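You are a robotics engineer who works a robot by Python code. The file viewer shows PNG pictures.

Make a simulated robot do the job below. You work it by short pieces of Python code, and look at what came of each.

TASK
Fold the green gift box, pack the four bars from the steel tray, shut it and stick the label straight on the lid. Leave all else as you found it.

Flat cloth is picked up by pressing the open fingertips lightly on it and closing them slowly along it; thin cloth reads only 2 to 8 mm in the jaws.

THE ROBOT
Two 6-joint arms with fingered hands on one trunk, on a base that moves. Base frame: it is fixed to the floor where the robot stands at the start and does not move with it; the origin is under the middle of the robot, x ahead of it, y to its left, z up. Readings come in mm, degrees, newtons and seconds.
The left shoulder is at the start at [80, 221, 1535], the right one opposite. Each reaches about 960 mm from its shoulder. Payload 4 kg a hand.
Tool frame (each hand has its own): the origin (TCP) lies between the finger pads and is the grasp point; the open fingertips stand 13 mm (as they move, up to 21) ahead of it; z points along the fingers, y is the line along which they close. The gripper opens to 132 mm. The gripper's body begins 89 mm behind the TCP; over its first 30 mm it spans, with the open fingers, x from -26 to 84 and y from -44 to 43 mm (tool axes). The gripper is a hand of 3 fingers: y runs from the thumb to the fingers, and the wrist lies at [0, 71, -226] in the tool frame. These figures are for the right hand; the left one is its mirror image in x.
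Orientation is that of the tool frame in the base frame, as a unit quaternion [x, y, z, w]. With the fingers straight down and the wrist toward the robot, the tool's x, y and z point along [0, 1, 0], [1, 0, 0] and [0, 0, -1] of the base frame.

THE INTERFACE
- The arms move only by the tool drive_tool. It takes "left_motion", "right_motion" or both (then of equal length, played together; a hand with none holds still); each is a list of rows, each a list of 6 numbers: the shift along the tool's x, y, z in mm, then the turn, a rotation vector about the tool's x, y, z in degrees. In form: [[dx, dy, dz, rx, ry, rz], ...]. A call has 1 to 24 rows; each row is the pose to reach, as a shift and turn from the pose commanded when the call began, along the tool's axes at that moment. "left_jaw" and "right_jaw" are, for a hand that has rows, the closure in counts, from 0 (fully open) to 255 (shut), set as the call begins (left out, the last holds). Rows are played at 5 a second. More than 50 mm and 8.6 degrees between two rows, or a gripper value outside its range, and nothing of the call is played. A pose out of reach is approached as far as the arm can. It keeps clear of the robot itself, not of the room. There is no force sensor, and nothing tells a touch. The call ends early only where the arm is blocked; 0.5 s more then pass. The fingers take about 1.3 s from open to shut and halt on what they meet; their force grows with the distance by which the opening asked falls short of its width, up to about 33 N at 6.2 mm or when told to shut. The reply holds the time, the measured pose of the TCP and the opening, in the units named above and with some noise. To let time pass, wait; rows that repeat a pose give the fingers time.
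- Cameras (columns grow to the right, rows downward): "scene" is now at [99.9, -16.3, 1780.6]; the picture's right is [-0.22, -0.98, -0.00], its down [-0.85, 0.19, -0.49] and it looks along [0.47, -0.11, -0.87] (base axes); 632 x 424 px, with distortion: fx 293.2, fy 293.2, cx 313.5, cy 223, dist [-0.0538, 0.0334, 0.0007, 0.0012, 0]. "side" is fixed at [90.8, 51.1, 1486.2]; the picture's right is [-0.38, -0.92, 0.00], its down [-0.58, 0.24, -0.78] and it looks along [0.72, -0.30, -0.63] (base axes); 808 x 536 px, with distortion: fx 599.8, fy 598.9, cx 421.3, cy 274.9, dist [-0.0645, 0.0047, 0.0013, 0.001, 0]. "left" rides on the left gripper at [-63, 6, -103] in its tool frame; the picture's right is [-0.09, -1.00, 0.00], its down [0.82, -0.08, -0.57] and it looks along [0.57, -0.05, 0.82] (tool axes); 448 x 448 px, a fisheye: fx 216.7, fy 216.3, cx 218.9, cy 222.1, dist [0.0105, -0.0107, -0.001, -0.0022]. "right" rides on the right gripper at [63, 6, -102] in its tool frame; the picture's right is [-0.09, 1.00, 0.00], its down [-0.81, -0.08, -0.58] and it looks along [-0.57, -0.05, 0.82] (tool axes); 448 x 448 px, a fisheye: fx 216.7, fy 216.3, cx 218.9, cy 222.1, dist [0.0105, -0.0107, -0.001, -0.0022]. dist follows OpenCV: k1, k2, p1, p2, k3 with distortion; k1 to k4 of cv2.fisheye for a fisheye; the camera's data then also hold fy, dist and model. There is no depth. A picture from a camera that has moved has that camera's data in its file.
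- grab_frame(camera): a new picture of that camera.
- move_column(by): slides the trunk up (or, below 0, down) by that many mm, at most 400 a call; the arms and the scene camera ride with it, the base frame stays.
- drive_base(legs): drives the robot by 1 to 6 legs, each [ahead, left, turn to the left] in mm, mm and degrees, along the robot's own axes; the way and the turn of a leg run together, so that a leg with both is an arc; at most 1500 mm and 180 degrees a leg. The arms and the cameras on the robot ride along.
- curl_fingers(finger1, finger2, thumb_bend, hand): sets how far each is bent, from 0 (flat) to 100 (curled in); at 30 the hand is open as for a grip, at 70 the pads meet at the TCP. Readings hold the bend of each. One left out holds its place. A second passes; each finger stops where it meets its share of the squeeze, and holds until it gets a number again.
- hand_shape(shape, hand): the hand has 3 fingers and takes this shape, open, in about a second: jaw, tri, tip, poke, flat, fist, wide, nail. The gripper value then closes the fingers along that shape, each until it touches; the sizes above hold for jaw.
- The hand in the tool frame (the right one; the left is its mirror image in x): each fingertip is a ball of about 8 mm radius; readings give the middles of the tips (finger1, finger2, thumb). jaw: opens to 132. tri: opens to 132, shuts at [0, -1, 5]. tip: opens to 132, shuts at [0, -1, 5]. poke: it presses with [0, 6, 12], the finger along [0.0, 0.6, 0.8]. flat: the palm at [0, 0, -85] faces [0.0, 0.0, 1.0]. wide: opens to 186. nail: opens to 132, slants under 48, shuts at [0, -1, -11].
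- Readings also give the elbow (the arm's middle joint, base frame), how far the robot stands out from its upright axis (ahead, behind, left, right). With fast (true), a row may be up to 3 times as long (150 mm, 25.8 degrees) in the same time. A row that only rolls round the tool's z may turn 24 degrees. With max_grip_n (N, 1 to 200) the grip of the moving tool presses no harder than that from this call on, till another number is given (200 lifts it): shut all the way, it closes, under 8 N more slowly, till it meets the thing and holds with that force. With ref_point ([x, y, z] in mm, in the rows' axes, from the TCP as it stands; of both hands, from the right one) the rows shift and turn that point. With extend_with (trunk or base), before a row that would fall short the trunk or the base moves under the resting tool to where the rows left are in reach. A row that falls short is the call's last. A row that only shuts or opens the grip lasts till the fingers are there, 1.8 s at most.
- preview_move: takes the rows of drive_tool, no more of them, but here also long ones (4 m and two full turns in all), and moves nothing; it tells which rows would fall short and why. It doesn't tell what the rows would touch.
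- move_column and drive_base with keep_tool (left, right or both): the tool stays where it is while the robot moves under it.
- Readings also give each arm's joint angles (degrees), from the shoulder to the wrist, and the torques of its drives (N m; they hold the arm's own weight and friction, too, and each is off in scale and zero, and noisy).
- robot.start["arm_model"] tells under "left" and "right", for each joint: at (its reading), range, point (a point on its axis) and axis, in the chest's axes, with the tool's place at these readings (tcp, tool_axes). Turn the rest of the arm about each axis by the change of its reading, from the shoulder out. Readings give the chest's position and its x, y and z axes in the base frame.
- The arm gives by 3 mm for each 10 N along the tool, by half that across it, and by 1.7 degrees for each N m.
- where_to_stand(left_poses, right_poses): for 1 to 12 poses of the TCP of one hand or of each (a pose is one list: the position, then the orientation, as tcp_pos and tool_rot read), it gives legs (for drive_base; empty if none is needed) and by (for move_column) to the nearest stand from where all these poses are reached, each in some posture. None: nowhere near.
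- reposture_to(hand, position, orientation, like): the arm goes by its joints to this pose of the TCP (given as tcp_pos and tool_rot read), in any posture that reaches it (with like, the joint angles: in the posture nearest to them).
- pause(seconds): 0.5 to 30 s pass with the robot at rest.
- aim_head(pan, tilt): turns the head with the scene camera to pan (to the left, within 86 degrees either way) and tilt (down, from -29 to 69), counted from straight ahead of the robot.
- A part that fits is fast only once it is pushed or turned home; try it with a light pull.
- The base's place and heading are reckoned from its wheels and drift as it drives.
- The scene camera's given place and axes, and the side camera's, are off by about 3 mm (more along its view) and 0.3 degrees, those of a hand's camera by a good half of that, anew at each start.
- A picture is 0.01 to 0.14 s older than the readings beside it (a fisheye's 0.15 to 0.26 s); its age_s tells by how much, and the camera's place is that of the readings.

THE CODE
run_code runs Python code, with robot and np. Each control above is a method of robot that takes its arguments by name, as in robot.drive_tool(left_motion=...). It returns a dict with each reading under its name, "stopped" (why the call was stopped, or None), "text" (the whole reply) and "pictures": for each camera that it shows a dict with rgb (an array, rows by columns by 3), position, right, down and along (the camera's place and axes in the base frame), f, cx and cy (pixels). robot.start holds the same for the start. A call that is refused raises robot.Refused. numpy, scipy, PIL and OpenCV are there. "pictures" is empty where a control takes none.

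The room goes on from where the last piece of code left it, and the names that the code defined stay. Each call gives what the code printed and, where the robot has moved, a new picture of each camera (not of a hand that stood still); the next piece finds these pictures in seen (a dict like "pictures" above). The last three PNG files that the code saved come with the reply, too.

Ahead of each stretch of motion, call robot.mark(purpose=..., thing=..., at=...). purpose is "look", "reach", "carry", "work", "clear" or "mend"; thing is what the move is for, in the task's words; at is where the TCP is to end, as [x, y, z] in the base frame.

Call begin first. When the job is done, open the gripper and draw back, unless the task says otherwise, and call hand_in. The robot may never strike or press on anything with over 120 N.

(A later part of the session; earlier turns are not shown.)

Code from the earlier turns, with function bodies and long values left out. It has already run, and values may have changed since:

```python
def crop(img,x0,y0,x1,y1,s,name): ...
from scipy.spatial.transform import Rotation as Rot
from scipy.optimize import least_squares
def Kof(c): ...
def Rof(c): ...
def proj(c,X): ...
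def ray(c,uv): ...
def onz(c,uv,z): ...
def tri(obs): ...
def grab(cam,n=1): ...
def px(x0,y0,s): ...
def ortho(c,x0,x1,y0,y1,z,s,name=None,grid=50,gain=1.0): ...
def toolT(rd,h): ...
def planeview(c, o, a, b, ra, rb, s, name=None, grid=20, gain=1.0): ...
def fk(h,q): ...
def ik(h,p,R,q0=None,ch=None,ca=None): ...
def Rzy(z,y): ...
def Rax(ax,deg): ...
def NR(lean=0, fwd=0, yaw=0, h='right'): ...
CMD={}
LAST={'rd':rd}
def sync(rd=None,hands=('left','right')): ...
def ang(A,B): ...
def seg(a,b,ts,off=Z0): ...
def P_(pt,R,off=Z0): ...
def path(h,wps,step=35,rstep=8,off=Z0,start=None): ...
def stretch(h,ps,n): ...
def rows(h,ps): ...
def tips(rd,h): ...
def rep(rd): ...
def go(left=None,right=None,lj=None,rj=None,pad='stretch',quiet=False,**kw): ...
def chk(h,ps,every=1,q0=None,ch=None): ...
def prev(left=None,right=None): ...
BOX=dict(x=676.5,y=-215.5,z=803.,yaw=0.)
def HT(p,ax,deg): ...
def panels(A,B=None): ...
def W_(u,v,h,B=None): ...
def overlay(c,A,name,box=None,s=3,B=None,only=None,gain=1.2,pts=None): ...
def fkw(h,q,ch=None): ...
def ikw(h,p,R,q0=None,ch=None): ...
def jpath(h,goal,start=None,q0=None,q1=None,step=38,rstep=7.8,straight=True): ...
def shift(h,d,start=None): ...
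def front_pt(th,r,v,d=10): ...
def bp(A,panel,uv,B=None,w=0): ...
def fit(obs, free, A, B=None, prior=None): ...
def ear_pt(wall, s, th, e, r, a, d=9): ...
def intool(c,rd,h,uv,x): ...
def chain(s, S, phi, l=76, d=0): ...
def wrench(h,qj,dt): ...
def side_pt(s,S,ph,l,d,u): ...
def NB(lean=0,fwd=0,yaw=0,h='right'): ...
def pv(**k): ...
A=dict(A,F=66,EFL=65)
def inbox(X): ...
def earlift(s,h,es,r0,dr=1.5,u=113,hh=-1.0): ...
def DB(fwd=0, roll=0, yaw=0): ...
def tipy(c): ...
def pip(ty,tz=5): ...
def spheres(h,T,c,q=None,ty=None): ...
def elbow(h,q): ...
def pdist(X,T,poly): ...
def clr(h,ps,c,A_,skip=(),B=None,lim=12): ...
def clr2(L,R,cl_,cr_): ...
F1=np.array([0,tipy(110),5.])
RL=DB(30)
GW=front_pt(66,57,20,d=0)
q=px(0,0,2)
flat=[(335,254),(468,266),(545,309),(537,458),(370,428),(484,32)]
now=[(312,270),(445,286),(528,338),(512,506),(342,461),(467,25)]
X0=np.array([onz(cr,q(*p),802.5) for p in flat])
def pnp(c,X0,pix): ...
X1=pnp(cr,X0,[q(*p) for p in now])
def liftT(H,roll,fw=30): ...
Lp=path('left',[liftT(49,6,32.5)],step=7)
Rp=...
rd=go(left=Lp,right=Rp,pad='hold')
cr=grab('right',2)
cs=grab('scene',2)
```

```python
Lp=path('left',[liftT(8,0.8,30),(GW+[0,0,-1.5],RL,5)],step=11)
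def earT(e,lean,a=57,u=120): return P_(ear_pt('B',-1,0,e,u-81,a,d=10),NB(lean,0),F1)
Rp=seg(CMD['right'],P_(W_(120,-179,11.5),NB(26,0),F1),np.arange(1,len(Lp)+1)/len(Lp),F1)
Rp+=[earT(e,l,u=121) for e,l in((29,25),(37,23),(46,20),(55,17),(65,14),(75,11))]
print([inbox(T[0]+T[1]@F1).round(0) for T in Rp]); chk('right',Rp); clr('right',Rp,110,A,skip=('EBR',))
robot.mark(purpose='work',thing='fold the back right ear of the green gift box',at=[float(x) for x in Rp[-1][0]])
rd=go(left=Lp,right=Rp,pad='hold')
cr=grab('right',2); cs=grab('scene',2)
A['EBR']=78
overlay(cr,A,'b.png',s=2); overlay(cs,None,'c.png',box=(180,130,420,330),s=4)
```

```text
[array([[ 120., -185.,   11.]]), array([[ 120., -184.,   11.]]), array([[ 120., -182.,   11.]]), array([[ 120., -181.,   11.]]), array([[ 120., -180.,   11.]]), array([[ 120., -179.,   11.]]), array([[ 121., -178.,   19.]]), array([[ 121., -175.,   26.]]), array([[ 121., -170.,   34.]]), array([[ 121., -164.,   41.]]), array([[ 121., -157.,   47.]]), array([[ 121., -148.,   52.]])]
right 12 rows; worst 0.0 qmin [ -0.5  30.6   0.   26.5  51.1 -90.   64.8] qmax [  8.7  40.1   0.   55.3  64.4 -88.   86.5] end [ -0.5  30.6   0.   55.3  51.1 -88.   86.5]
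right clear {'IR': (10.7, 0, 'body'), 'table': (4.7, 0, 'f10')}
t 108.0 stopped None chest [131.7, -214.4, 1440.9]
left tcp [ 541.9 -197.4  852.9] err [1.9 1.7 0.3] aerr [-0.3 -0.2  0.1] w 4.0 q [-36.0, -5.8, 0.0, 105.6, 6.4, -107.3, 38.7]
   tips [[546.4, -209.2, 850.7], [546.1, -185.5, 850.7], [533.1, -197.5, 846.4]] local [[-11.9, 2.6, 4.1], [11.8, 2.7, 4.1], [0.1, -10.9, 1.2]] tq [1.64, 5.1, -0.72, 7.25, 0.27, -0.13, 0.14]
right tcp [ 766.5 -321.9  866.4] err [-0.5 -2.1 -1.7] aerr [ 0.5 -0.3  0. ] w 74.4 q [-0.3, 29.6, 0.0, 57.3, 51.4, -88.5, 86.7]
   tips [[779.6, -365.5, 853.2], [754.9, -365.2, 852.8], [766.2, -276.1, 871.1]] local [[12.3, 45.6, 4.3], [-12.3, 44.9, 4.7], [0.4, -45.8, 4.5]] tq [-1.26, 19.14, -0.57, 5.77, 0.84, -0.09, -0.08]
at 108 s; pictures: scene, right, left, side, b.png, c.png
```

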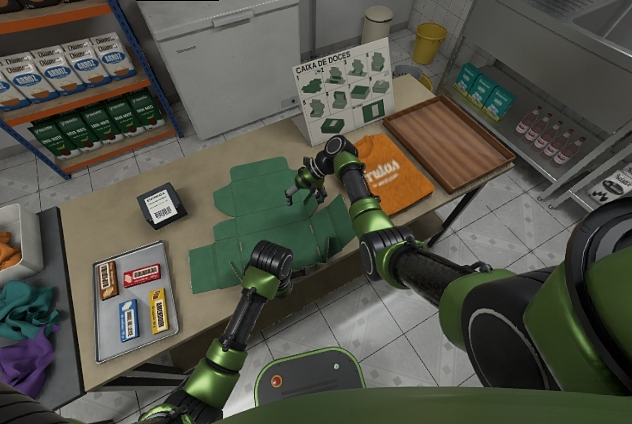

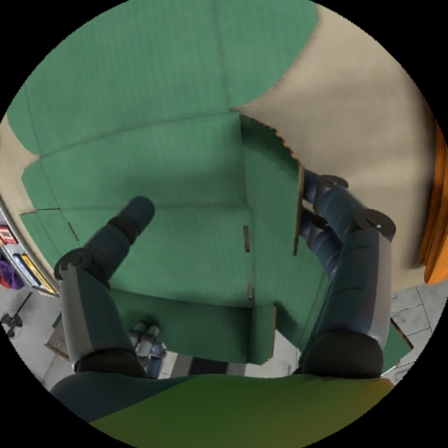

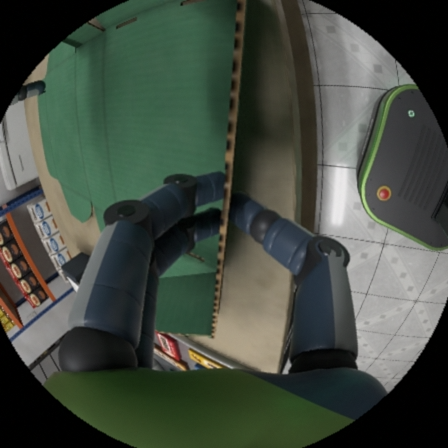

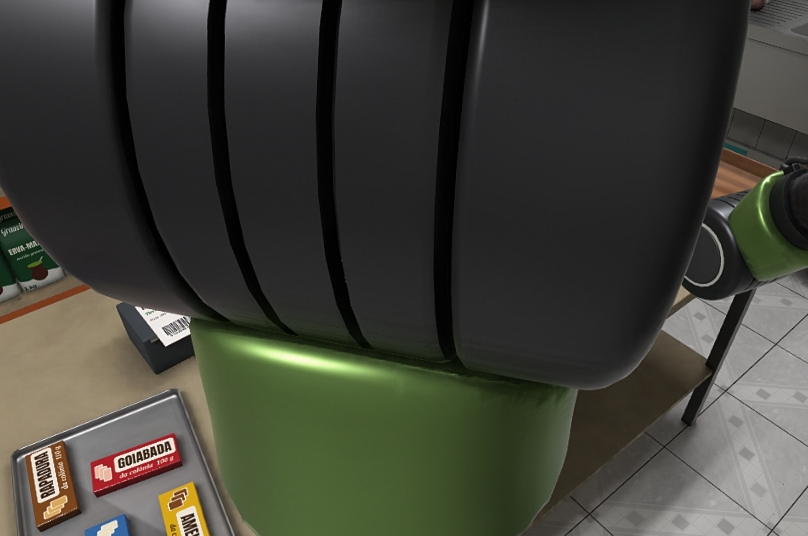

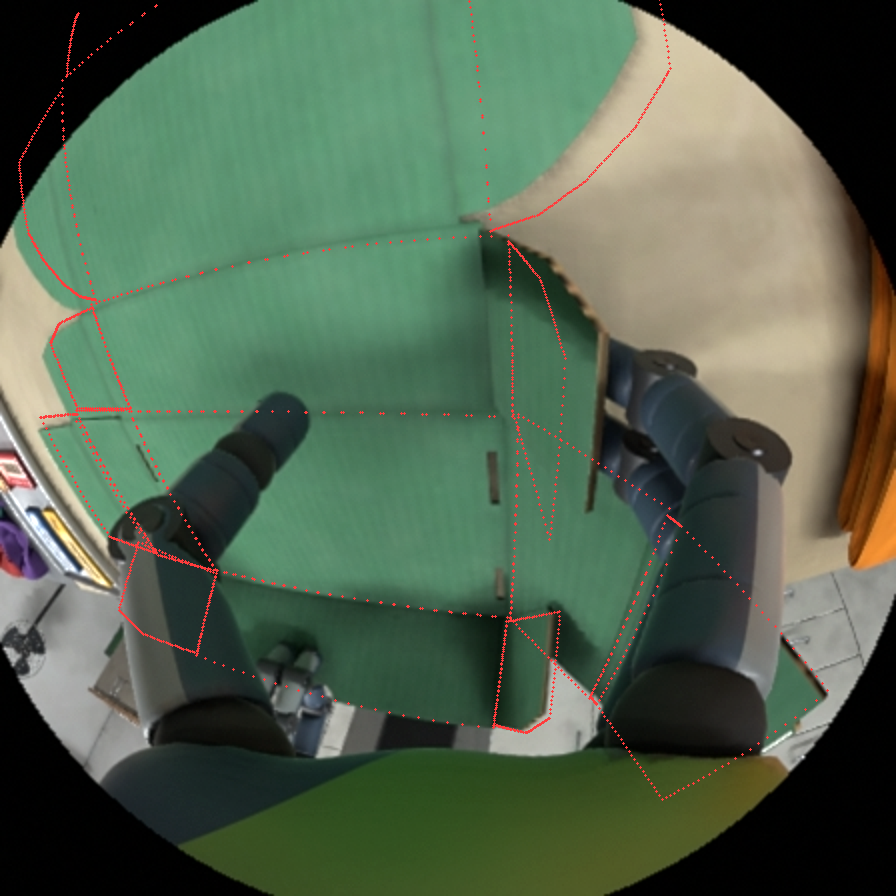

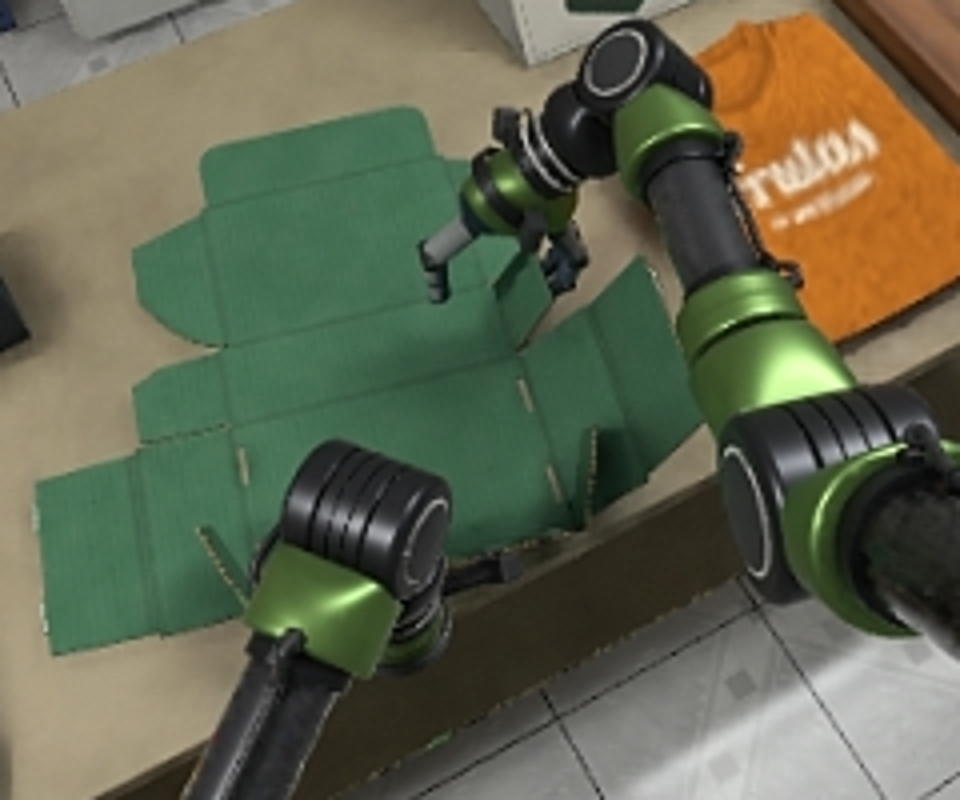

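```python
overlay(cr,None,'b.png',box=(180,80,380,400),s=4,gain=1.5)
q=px(0,0,2)
obs=[(cr,'base',(43,-120.5),q(492,478)),(cr,'base',(-43,-120.5),q(500,584)),(cr,'base',(43,120.5),q(147,462)),(cr,'B',(160,-117),q(460,221)),(cr,'B',(160,117),q(78,309)),(cr,'EBR',(85,-201),q(590,511)),(cr,'EBR',(143,-201),q(603,336)),(cr,'B',(158,-123.5),q(483,231))]
A2,B2=fit(obs,['x','y','yaw','EBR'],A)
overlay(cr,A2,'a.png',s=2,B=B2)
```

```text
{'x': 645.2, 'y': -211.1, 'yaw': 2.4, 'EBR': 62.2} rms 2.09 max 6.1
at 108 s; pictures: b.png, a.png
```

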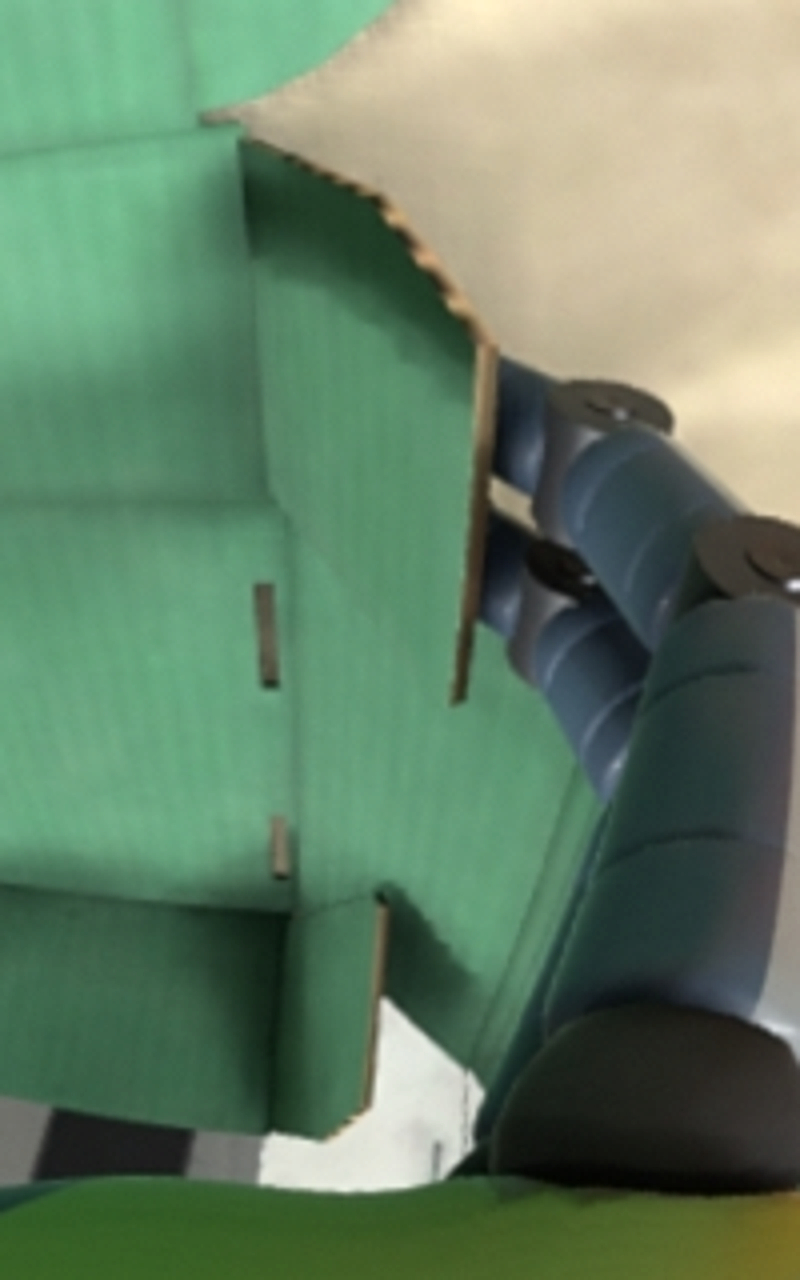

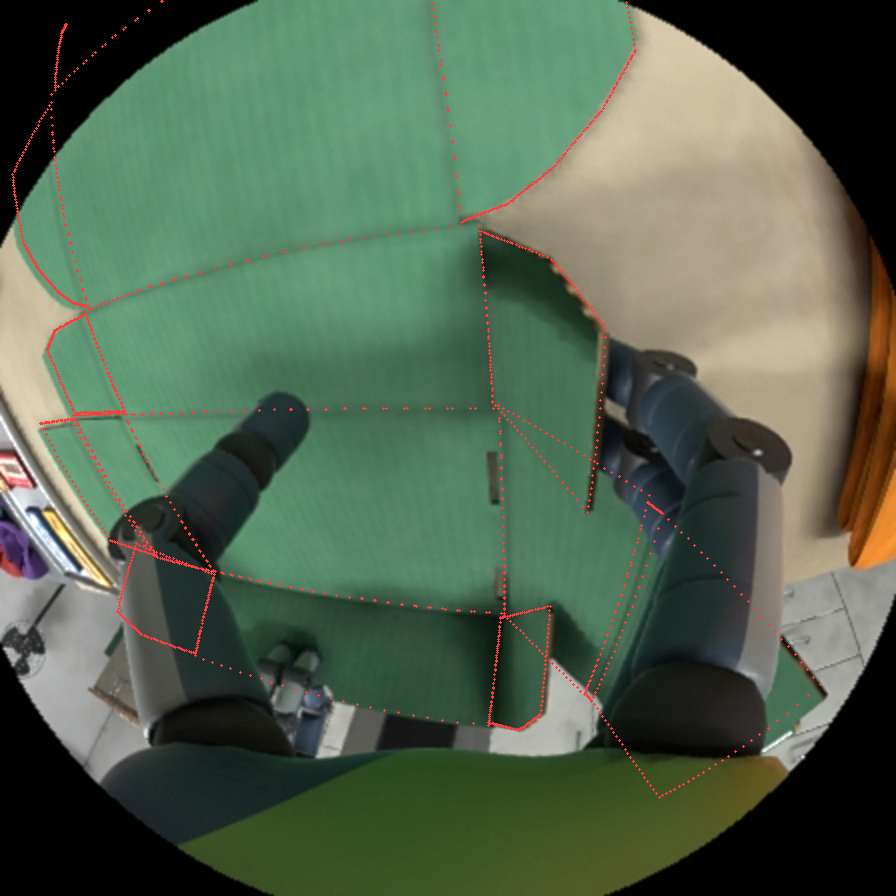

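```python
BOX.update(B2); A.update(EBR=62)
Rp=[earT(e,l,u=121) for e,l in((72,10),(82,7),(92,4),(102,1),(112,-2),(121,-4),(129,-6),(134,-7))]
PA,PR_=57,36
def pinchT(B,fw,s=-1,e=91,a=PA,r=PR_,h='right'): return (ear_pt('B',s,B,e,r,a,d=1.5),NB(0,fw,0,h))
Rp+=path('right',[pinchT(0,0)],start=Rp[-1],step=16)
Lp=path('left',[(GW+[0,0,-3],RL)])
chk('right',Rp); clr('right',Rp,110,A,skip=('EBR',))
robot.mark(purpose='work',thing='crease the back right ear of the green gift box',at=[float(x) for x in Rp[7][0]])
rd=go(left=Lp,right=Rp,pad='hold')
# left: to the base
RH=NB(-1.5,7,0,'left'); HP=W_(-18,22,0)
holdL=lambda z:(np.array([HP[0],HP[1],z]),RH)
L2=path('left',[(CMD['left'][0]-CMD['left'][1][:,2]*28+[4,0,14],DB(34)),],step=18)
L2+=path('left',[(W_(-100,22,122),DB(35,0,8))],start=L2[-1])
L2+=jpath('left',(W_(-22,22,70),NB(0,12,0,'left')),start=L2[-1],rstep=8.3)
L2+=path('left',[holdL(826),holdL(806)+(8,)],start=L2[-1],step=25)
chk('left',L2); clr('left',L2,[200,140,100]+[40]*(len(L2)-3),A,skip=('base',)); clr2(L2,[CMD['right']],40,110); pv(left=L2)
cr=grab('right',2); A['EBR']=66; overlay(cr,A,'a.png',s=2)
```

```text
right 13 rows; worst 0.0 qmin [-14.3  31.    0.   49.3  33.  -87.5  85.3] qmax [ -1.6  34.7   0.   56.1  50.1 -78.8  96.5] end [ -3.7  31.    0.   56.1  40.1 -87.2  88.9]
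right clear {}
t 111.1 stopped None chest [131.6, -214.8, 1440.4]
left tcp [ 540.7 -197.9  851.3] err [0.7 1.2 0.2] aerr [-0.3 -0.2  0.1] w 3.7 q [-36.0, -5.9, 0.0, 105.5, 6.4, -107.1, 38.7]
   tips [[545.2, -209.7, 849.1], [544.6, -186.2, 849.7], [531.9, -198.0, 844.8]] local [[-11.9, 2.6, 4.1], [11.6, 2.8, 3.4], [0.1, -10.9, 1.2]] tq [1.27, 4.79, -0.76, 7.36, 0.22, -0.25, 0.21]
right tcp [ 766.  -332.7  858.5] err [-1.3 -2.6 -0.5] aerr [ 0.1  0.  -0.1] w 75.4 q [-3.7, 29.9, 0.0, 58.5, 40.1, -87.8, 89.6]
   tips [[780.1, -377.8, 854.1], [756.0, -377.5, 852.7], [764.6, -286.9, 854.1]] local [[12.3, 45.6, 4.3], [-11.8, 44.4, 5.7], [0.4, -45.8, 4.5]] tq [-0.21, 19.11, -0.67, 6.17, 0.48, -0.1, -0.12]
left 22 rows; worst 0.0 qmin [ -39.1   -7.4    0.    85.3    4.2 -114.    40.2] qmax [-18.7   4.6   0.  115.3  35.  -71.6 106.5] end [-18.7   4.6   0.   85.3  35.  -71.6 103.1]
left clear {'F': (-7.3, 8, 'th0'), 'table': (-8.6, 21, 'th0')}
hands (89.1, 21, 'cam', 'th4')
every row is in reach
at 111 s; pictures: scene, right, side, a.png
```

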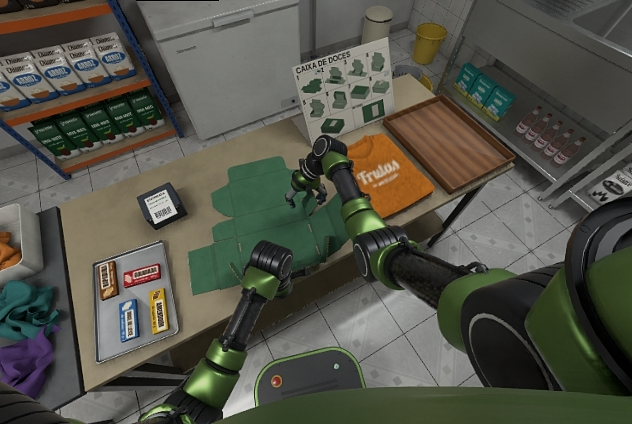

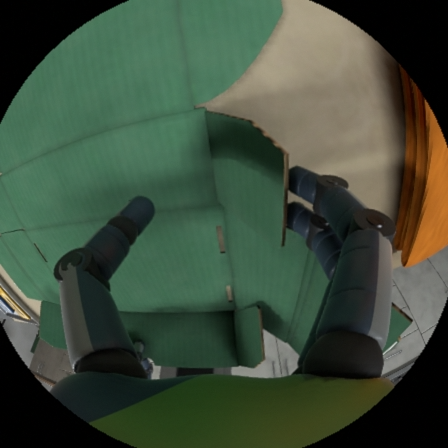

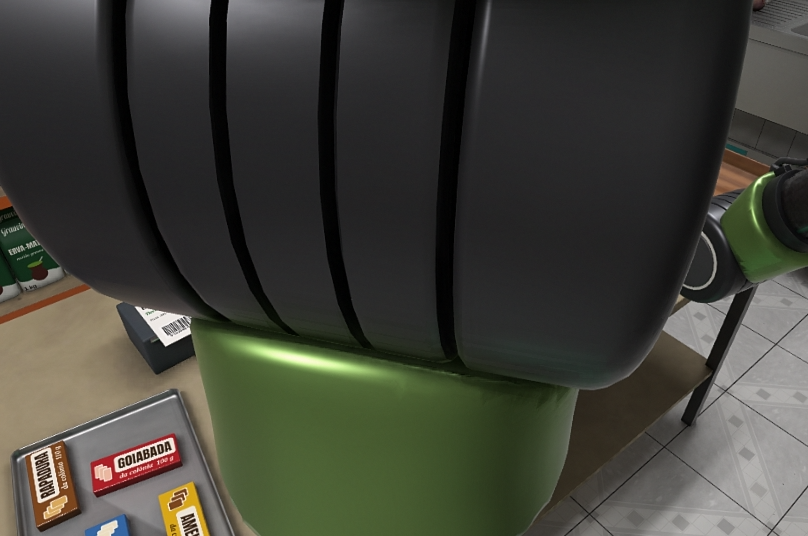

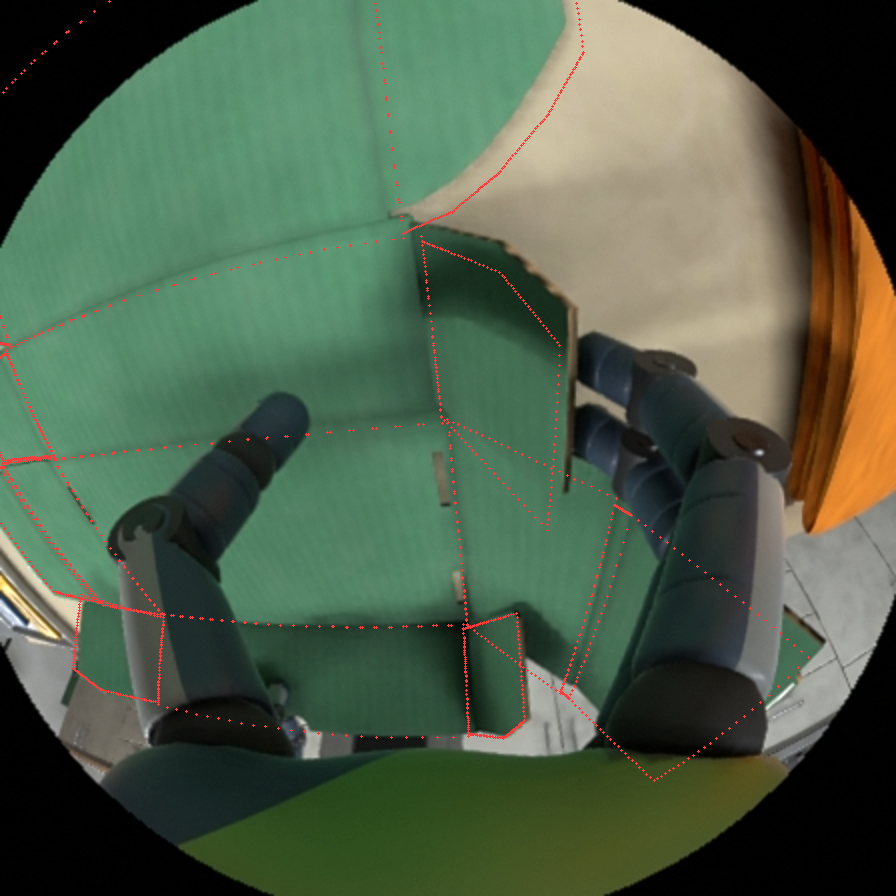

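```python
obs=[(cr,'base',(43,-120.5),q(442,479)),(cr,'base',(-43,-120.5),q(459,587)),(cr,'B',(160,-117),q(389,215)),(cr,'EBR',(85,-201),q(568,492)),(cr,'EBR',(143,-201),q(573,310)),(cr,'B',(158,-123.5),q(410,222)),(cr,'DR',(229,-186),q(565,22)),(cr,'B',(160,117),q(2,343))]
A2,B2=fit(obs,['x','y','yaw','EBR'],A); overlay(cr,A2,'a.png',s=2,B=B2); BOX.update(B2); A.update(A2)
RH=NB(0,7,0,'left'); HP=W_(-20,8,0)
holdL=lambda z:(np.array([HP[0],HP[1],z]),RH)
L2=path('left',[(CMD['left'][0]-CMD['left'][1][:,2]*10+[1,0,2],DB(31)),(CMD['left'][0]-CMD['left'][1][:,2]*30+[6,0,14],DB(33))],step=18)
L2+=path('left',[(W_(-92,24,128),DB(35,0,8))],start=L2[-1])
L2+=jpath('left',(W_(-24,10,72),NB(0,12,0,'left')),start=L2[-1],rstep=8.3)
L2+=path('left',[holdL(820),holdL(806)+(7,)],start=L2[-1],step=28)
chk('left',L2); clr('left',L2,[220,170,120]+[100]*(len(L2)-3),A,skip=('base',)); clr2(L2,[CMD['right']],100,110)
Bs=[0,5,12,20,28,36,44,52,60,68,75,81,85,88]; fws=[0,2,5,8,11,13,15,17,19,20,21,22,22,22]
Rp=[pinchT(b,f) for b,f in zip(Bs,fws)]; As=[dict(A,B=b,EBR=91) for b in Bs]
chk('right',Rp); clr('right',Rp,255,As,skip=('EBR',)); clr('left',[holdL(812)]*len(Bs),100,As,skip=('base',)); 
S_=CMD['left']; CMD['left']=holdL(812); clr2([holdL(812)],Rp,100,255); CMD['left']=S_
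```

```text
{'x': 651.0, 'y': -211.4, 'yaw': 3.8, 'EBR': 59.9} rms 1.19 max 2.5
left 21 rows; worst 0.0 qmin [ -38.8   -6.6    0.    83.9    4.2 -114.9   43. ] qmax [-19.8   5.5   0.  114.2  36.  -69.4 109.3] end [-19.8   5.5   0.   83.9  36.  -69.4 104.4]
left clear {'F': (3.9, 0, 'f20'), 'table': (-8.4, 20, 'f10')}
hands (79.1, 20, 'cam', 'th4')
right 14 rows; worst 0.0 qmin [ -4.    2.8   0.   52.2  40.1 -87.1  77.5] qmax [ -3.9  33.3   0.   90.6  41.6 -75.8  87.4] end [ -3.9   2.8   0.   90.3  41.6 -75.8  77.5]
right clear {'SR': (4.9, 13, 'f24'), 'PR': (6.0, 13, 'f24'), 'IR': (8.7, 13, 'f24')}
left clear {'table': (-2.4, 13, 'f10')}
hands (25.8, 13, 'th4', 'th4')
at 111 s; pictures: a.png
```

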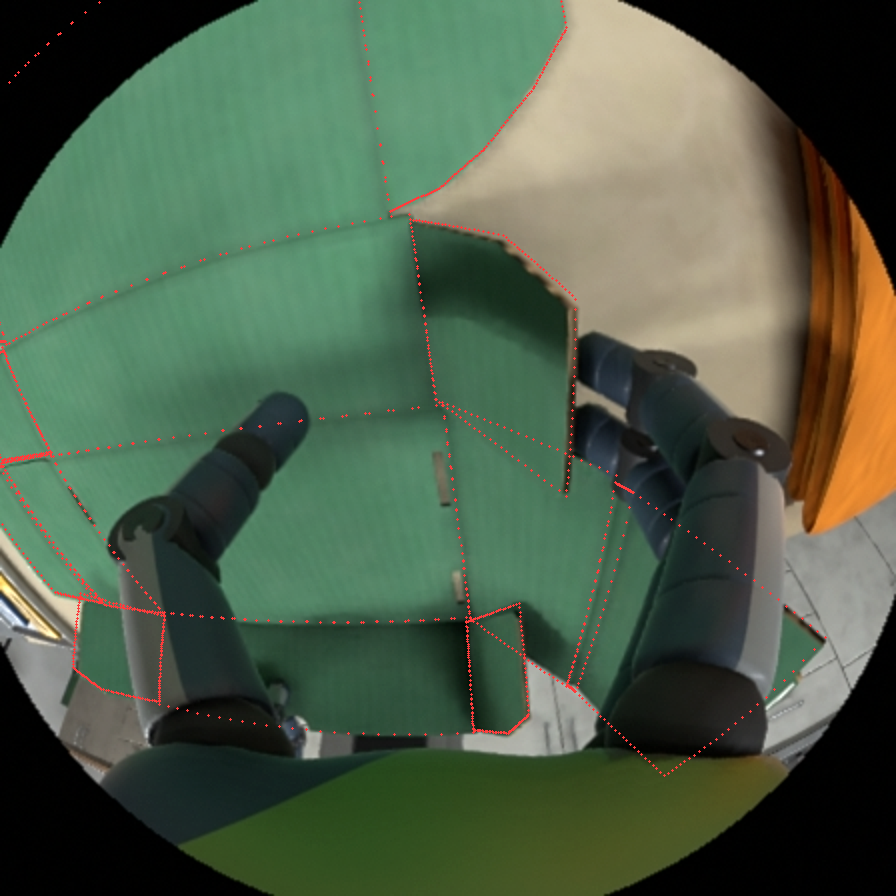

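```python
BOX['x']-=1.5
L2=path('left',[(CMD['left'][0]-CMD['left'][1][:,2]*10+[0,0,2],DB(31)),(CMD['left'][0]-CMD['left'][1][:,2]*30+[6,0,14],DB(33))],step=18)
L2+=path('left',[(W_(-90,24,126),DB(37,0,8))],start=L2[-1])
L2+=jpath('left',(W_(-24,10,72),NB(0,12,0,'left')),start=L2[-1],rstep=8.3)
L2+=path('left',[holdL(820),holdL(806)+(7,)],start=L2[-1],step=28)
chk('left',L2); clr('left',L2,[220,170,120]+[100]*(len(L2)-3),A,skip=('base',))
Rp=[CMD['right']]*(len(L2)-3)+path('right',[pinchT(0,0)],step=3)[:0]+seg(CMD['right'],pinchT(0,0),[.33,.66,1])
if pv(left=L2,right=Rp):
    robot.mark(purpose='reach',thing='base of the green gift box (hold it down)',at=[float(x) for x in L2[-1][0]])
    rd=go(left=L2,right=Rp,lj=100,max_grip_n=200)
    cr=grab('right',2); cl=grab('left',2); overlay(cr,A,'a.png',s=2); overlay(cl,A,'b.png',s=2)
```

```text
left 21 rows; worst 0.0 qmin [ -38.8   -6.6    0.    83.9    2.5 -112.9   43.1] qmax [-19.8   5.5   0.  114.4  36.  -69.4 109.4] end [-19.8   5.5   0.   83.9  36.  -69.4 104.4]
left clear {'F': (4.3, 0, 'f20'), 'table': (-8.4, 20, 'f10')}
every row is in reach
t 116.6 stopped None chest [128.3, -215.5, 1439.9]
left tcp [ 633.1 -205.4  817. ] err [ 2.6 -0.6 11. ] aerr [0.9 0.3 0.3] w 79.8 q [-20.1, 5.7, 0.0, 85.9, 34.5, -71.2, 106.5]
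   tips [[642.3, -157.7, 814.3], [618.4, -157.7, 811.0], [636.3, -254.2, 811.5]] local [[-12.1, 46.9, 4.9], [12.0, 48.5, 5.4], [0.8, -49.0, 4.7]] tq [2.31, 1.5, -0.75, -3.44, -0.88, 0.39, -0.31]
right tcp [ 772.8 -328.5  860.5] err [-1.6 -1.1  1.5] aerr [ 0.  -0.1 -0. ] w 75.4 q [-4.0, 32.3, 0.0, 54.1, 40.1, -87.3, 87.7]
   tips [[788.1, -373.2, 856.2], [764.0, -373.6, 854.8], [770.2, -282.8, 856.0]] local [[12.3, 45.6, 4.3], [-11.8, 44.4, 5.7], [0.4, -45.8, 4.5]] tq [-1.07, 19.97, -0.49, 5.47, 0.54, 0.02, -0.16]
at 117 s; pictures: scene, right, left, side, a.png, b.png
```

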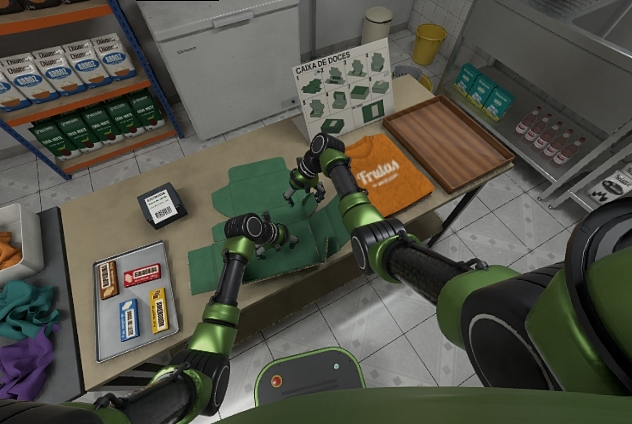

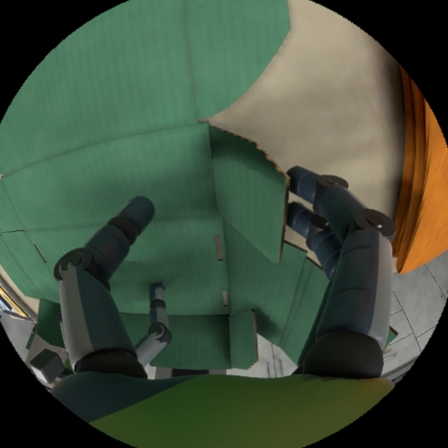

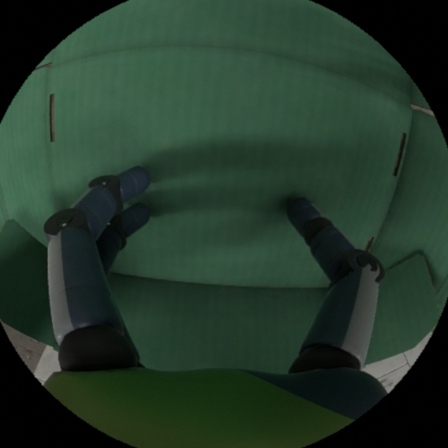

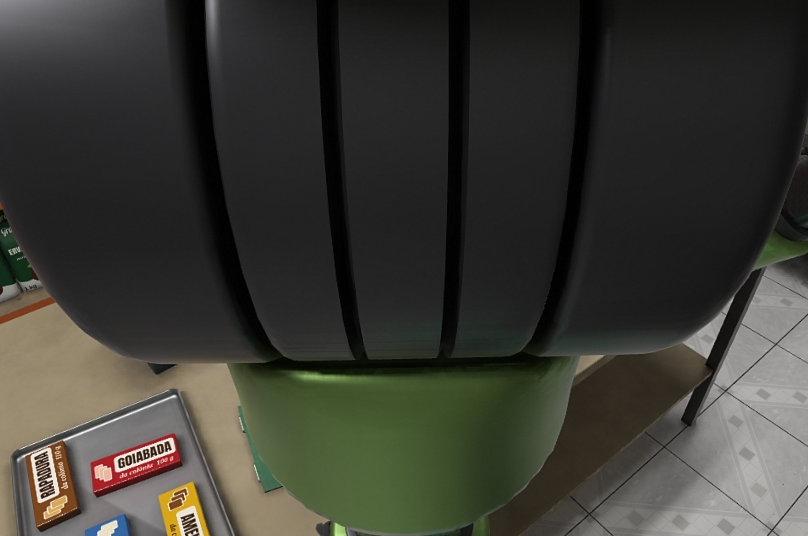

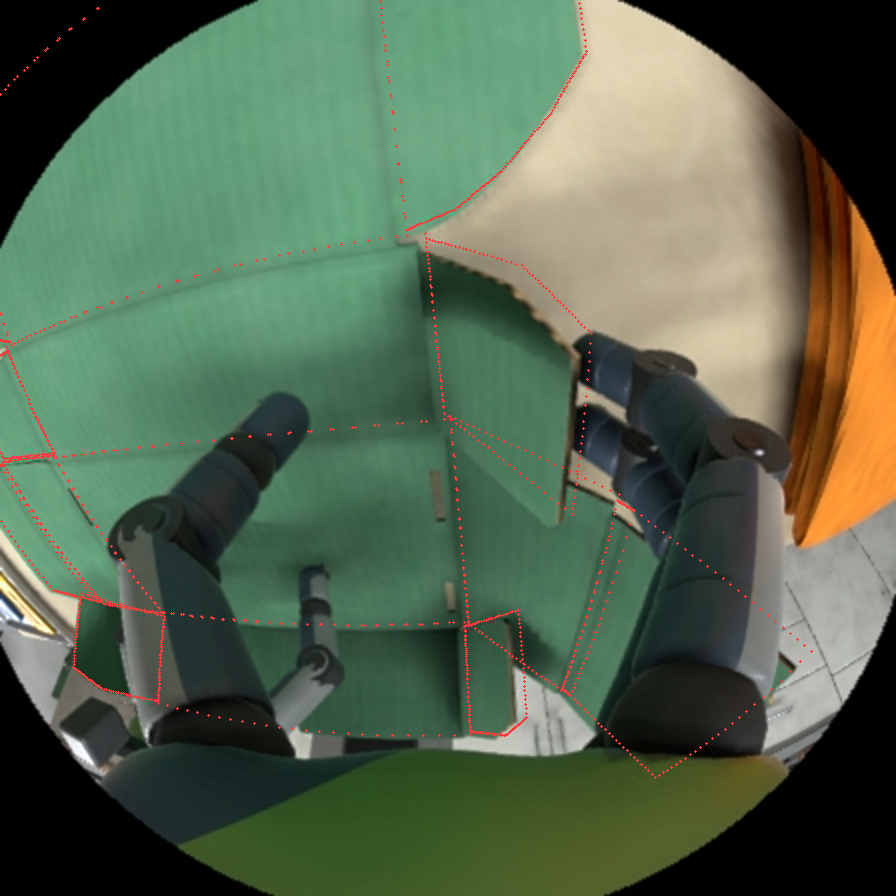

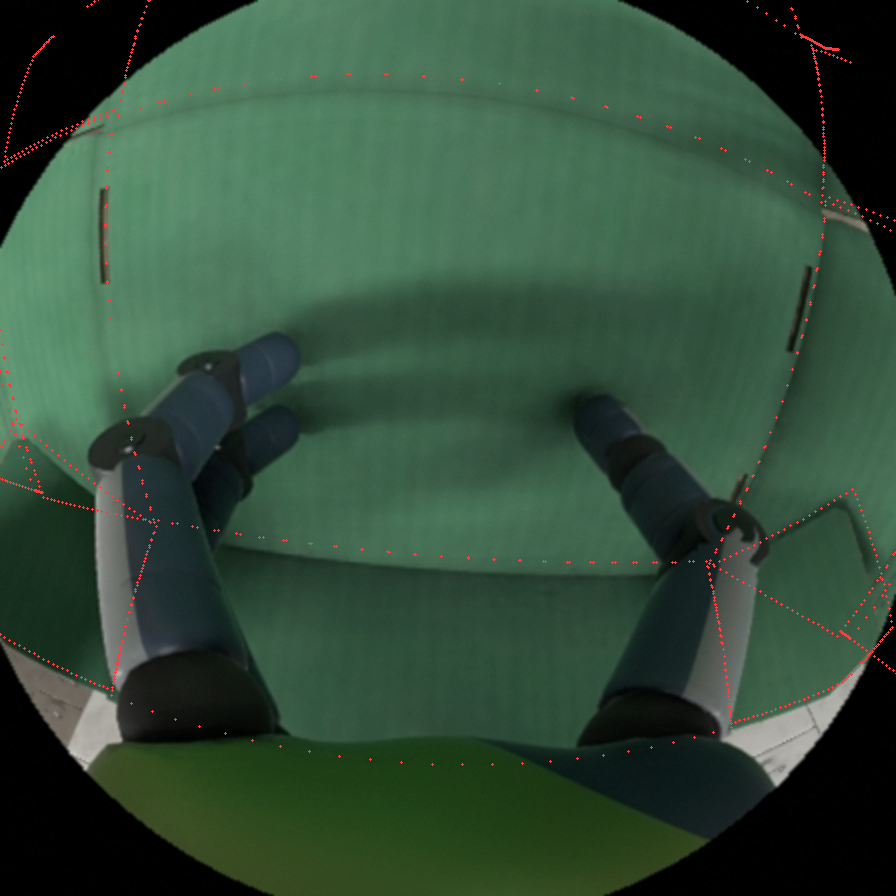

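```python
bh=((81,-100),(81,100)); fh=((-81,-100),(-81,100))
obs=[(cr,'base',(43,-120.5),q(437,495)),(cr,'base',(-43,-120.5),q(450,596)),(cr,'B',(160,-117),q(397,241)),(cr,'EBR',(85,-201),q(559,523)),(cr,'EBR',(143,-201),q(577,357)),(cr,'B',(158,-123.5),q(419,250)),(cr,'DR',(229,-186),q(583,55)),
(cr,'base',bh,q(380,436)),(cr,'base',bh,q(150,449)),(cr,'base',fh,q(400,630)),
(cl,'base',(43,120.5),q(104,235)),(cl,'base',(43,-120.5),q(802,308)),(cl,'base',bh,q(380,91)),(cl,'base',bh,q(700,163)),(cl,'base',bh,q(170,111)),(cl,'base',fh,q(260,550)),(cl,'base',fh,q(600,575)),(cl,'EFR',(-85,-201),q(842,501))]
A2,B2=fit(obs,['x','y','yaw','EBR','F','EFR'],A); overlay(cr,A2,'a.png',s=2,B=B2);overlay(cl,A2,'b.png',s=2,B=B2)
for c,p in((cr,(380,436)),(cr,(150,449)),(cr,(400,630)),(cl,(380,91)),(cl,(700,163)),(cl,(260,550)),(cl,(600,575)),(cr,(397,241)),(cr,(437,495)),(cl,(104,235)),(cl,(802,308))):
    X=onz(c,q(*p),802.5).ravel(); print(p,(Rax([0,0,1],-B2['yaw'])@(X-[B2['x'],B2['y'],802])).round(1))
```

```text
{'x': 644.2, 'y': -208.6, 'yaw': 3.8, 'EBR': 59.8, 'F': 63.4, 'EFR': 71.1} rms 1.38 max 3.3
(380, 436) [ 80.3 -97.6   0.5]
(150, 449) [84.6 30.   0.5]
(400, 630) [-83.2 -81.1   0.5]
(380, 91) [80.3 28.8  0.5]
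(700, 163) [ 77.4 -67.3   0.5]
(260, 550) [-82.9  71.    0.5]
(600, 575) [-83.2 -71.8   0.5]
(397, 241) [ 163.2 -116.6    0.5]
(437, 495) [  43.2 -119.5    0.5]
(104, 235) [ 42.4 123.    0.5]
(802, 308) [  42.5 -124.8    0.5]
at 117 s; pictures: a.png, b.png
```

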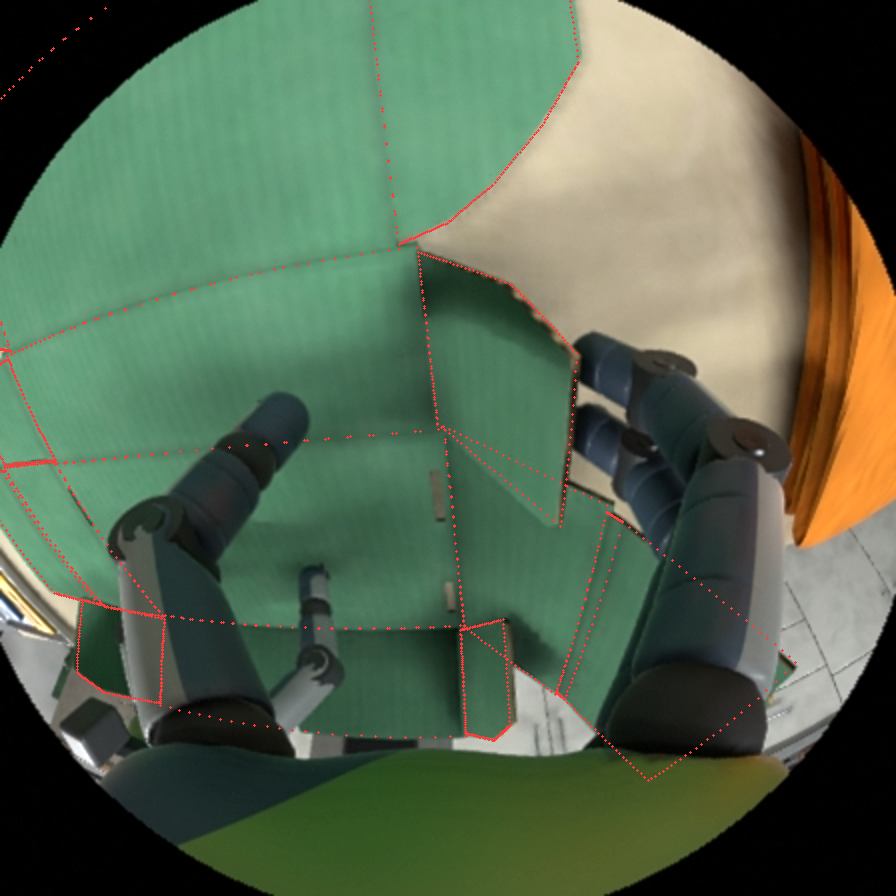

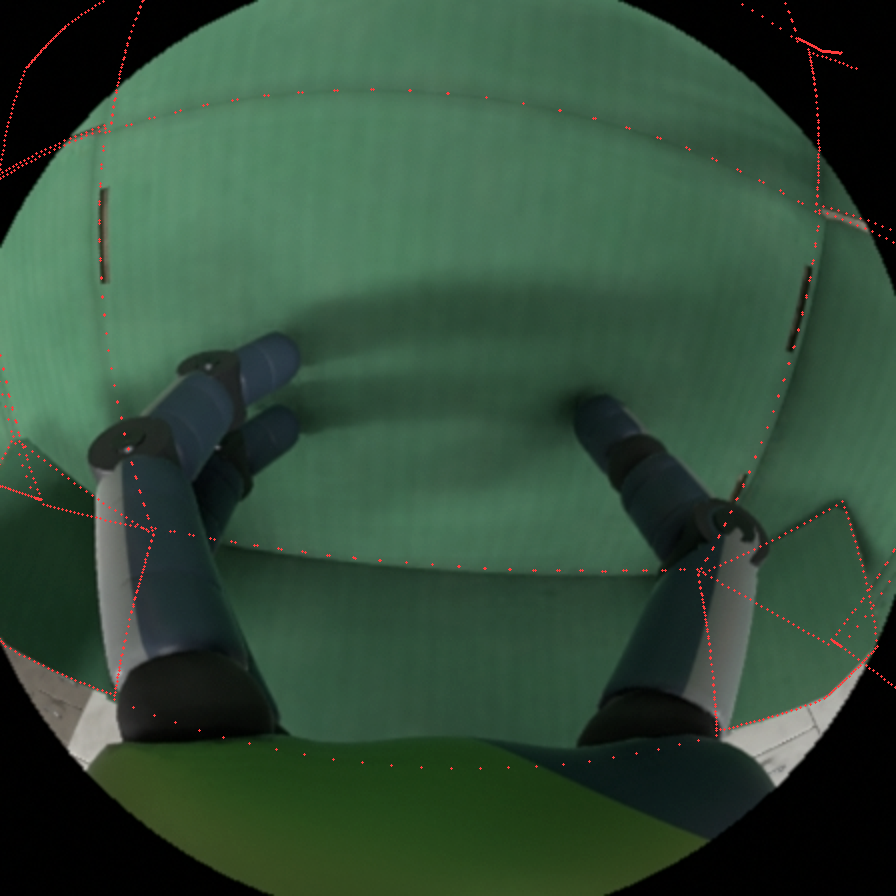

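```python
BOX.update(B2); A.update(A2)
robot.mark(purpose='work',thing='raise the back wall of the green gift box by its ear',at=[float(x) for x in pinchT(87,22)[0]])
rd=go(right=seg(CMD['right'],pinchT(0,0,e=89),[.5,1,1]),rj=255,max_grip_n=15,quiet=True)
print(rd['right_width'],rd['right_fingertips'])
if rd['right_width']>8:
    rd=robot.pause(seconds=.5); LAST['rd']=rd; print(rd['right_width'])
Bs=[4,10,17,24,31,38,45,52,59,66,72,78,83,86]; fws=[0,1,3,7,12,17,20,21,22,22,22,22,22,22]
Rp=[pinchT(b,f,e=89) for b,f in zip(Bs,fws)]
rd=go(right=Rp)
A.update(B=86,EBR=91)
cr=grab('right',2); cl=grab('left',2); cs=grab('scene',2); overlay(cr,A,'a.png',s=2); overlay(cl,A,'b.png',s=2); overlay(cs,A,'c.png',box=(170,110,410,320),s=4)
```

```text
47.3 [[12.9, 32.0, 5.2], [-12.2, 31.6, 5.8], [0.4, -32.7, 5.0]]
19.6
t 122.5 stopped None chest [127.4, -214.8, 1440.0]
left tcp [ 632.9 -205.2  817.2] err [ 2.4 -0.4 11.2] aerr [1.  0.2 0.2] w 79.9 q [-20.1, 5.7, 0.0, 85.9, 34.4, -71.3, 106.4]
   tips [[642.2, -157.5, 814.6], [618.3, -157.5, 811.3], [636.8, -255.1, 812.2]] local [[-12.1, 46.9, 4.9], [12.0, 48.5, 5.4], [0.1, -50.1, 4.1]] tq [1.86, 1.97, -0.74, -2.34, -0.39, 0.34, -0.16]
right tcp [ 680.1 -334.2  845.5] err [ 0.8 -1.7  3.6] aerr [ 0.1 -0.5 -0.2] w 0.0 q [-4.1, 1.7, 0.0, 92.6, 41.5, -76.1, 78.2]
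   tips [[693.3, -342.3, 846.4], [672.5, -345.8, 835.8], [680.2, -329.0, 843.1]] local [[12.0, 8.9, 4.0], [-11.4, 11.1, 5.8], [-0.5, -5.2, 2.4]] tq [-1.22, 5.8, -0.56, 3.25, 0.08, -0.93, 0.43]
at 122 s; pictures: scene, right, side, a.png, b.png, c.png
```

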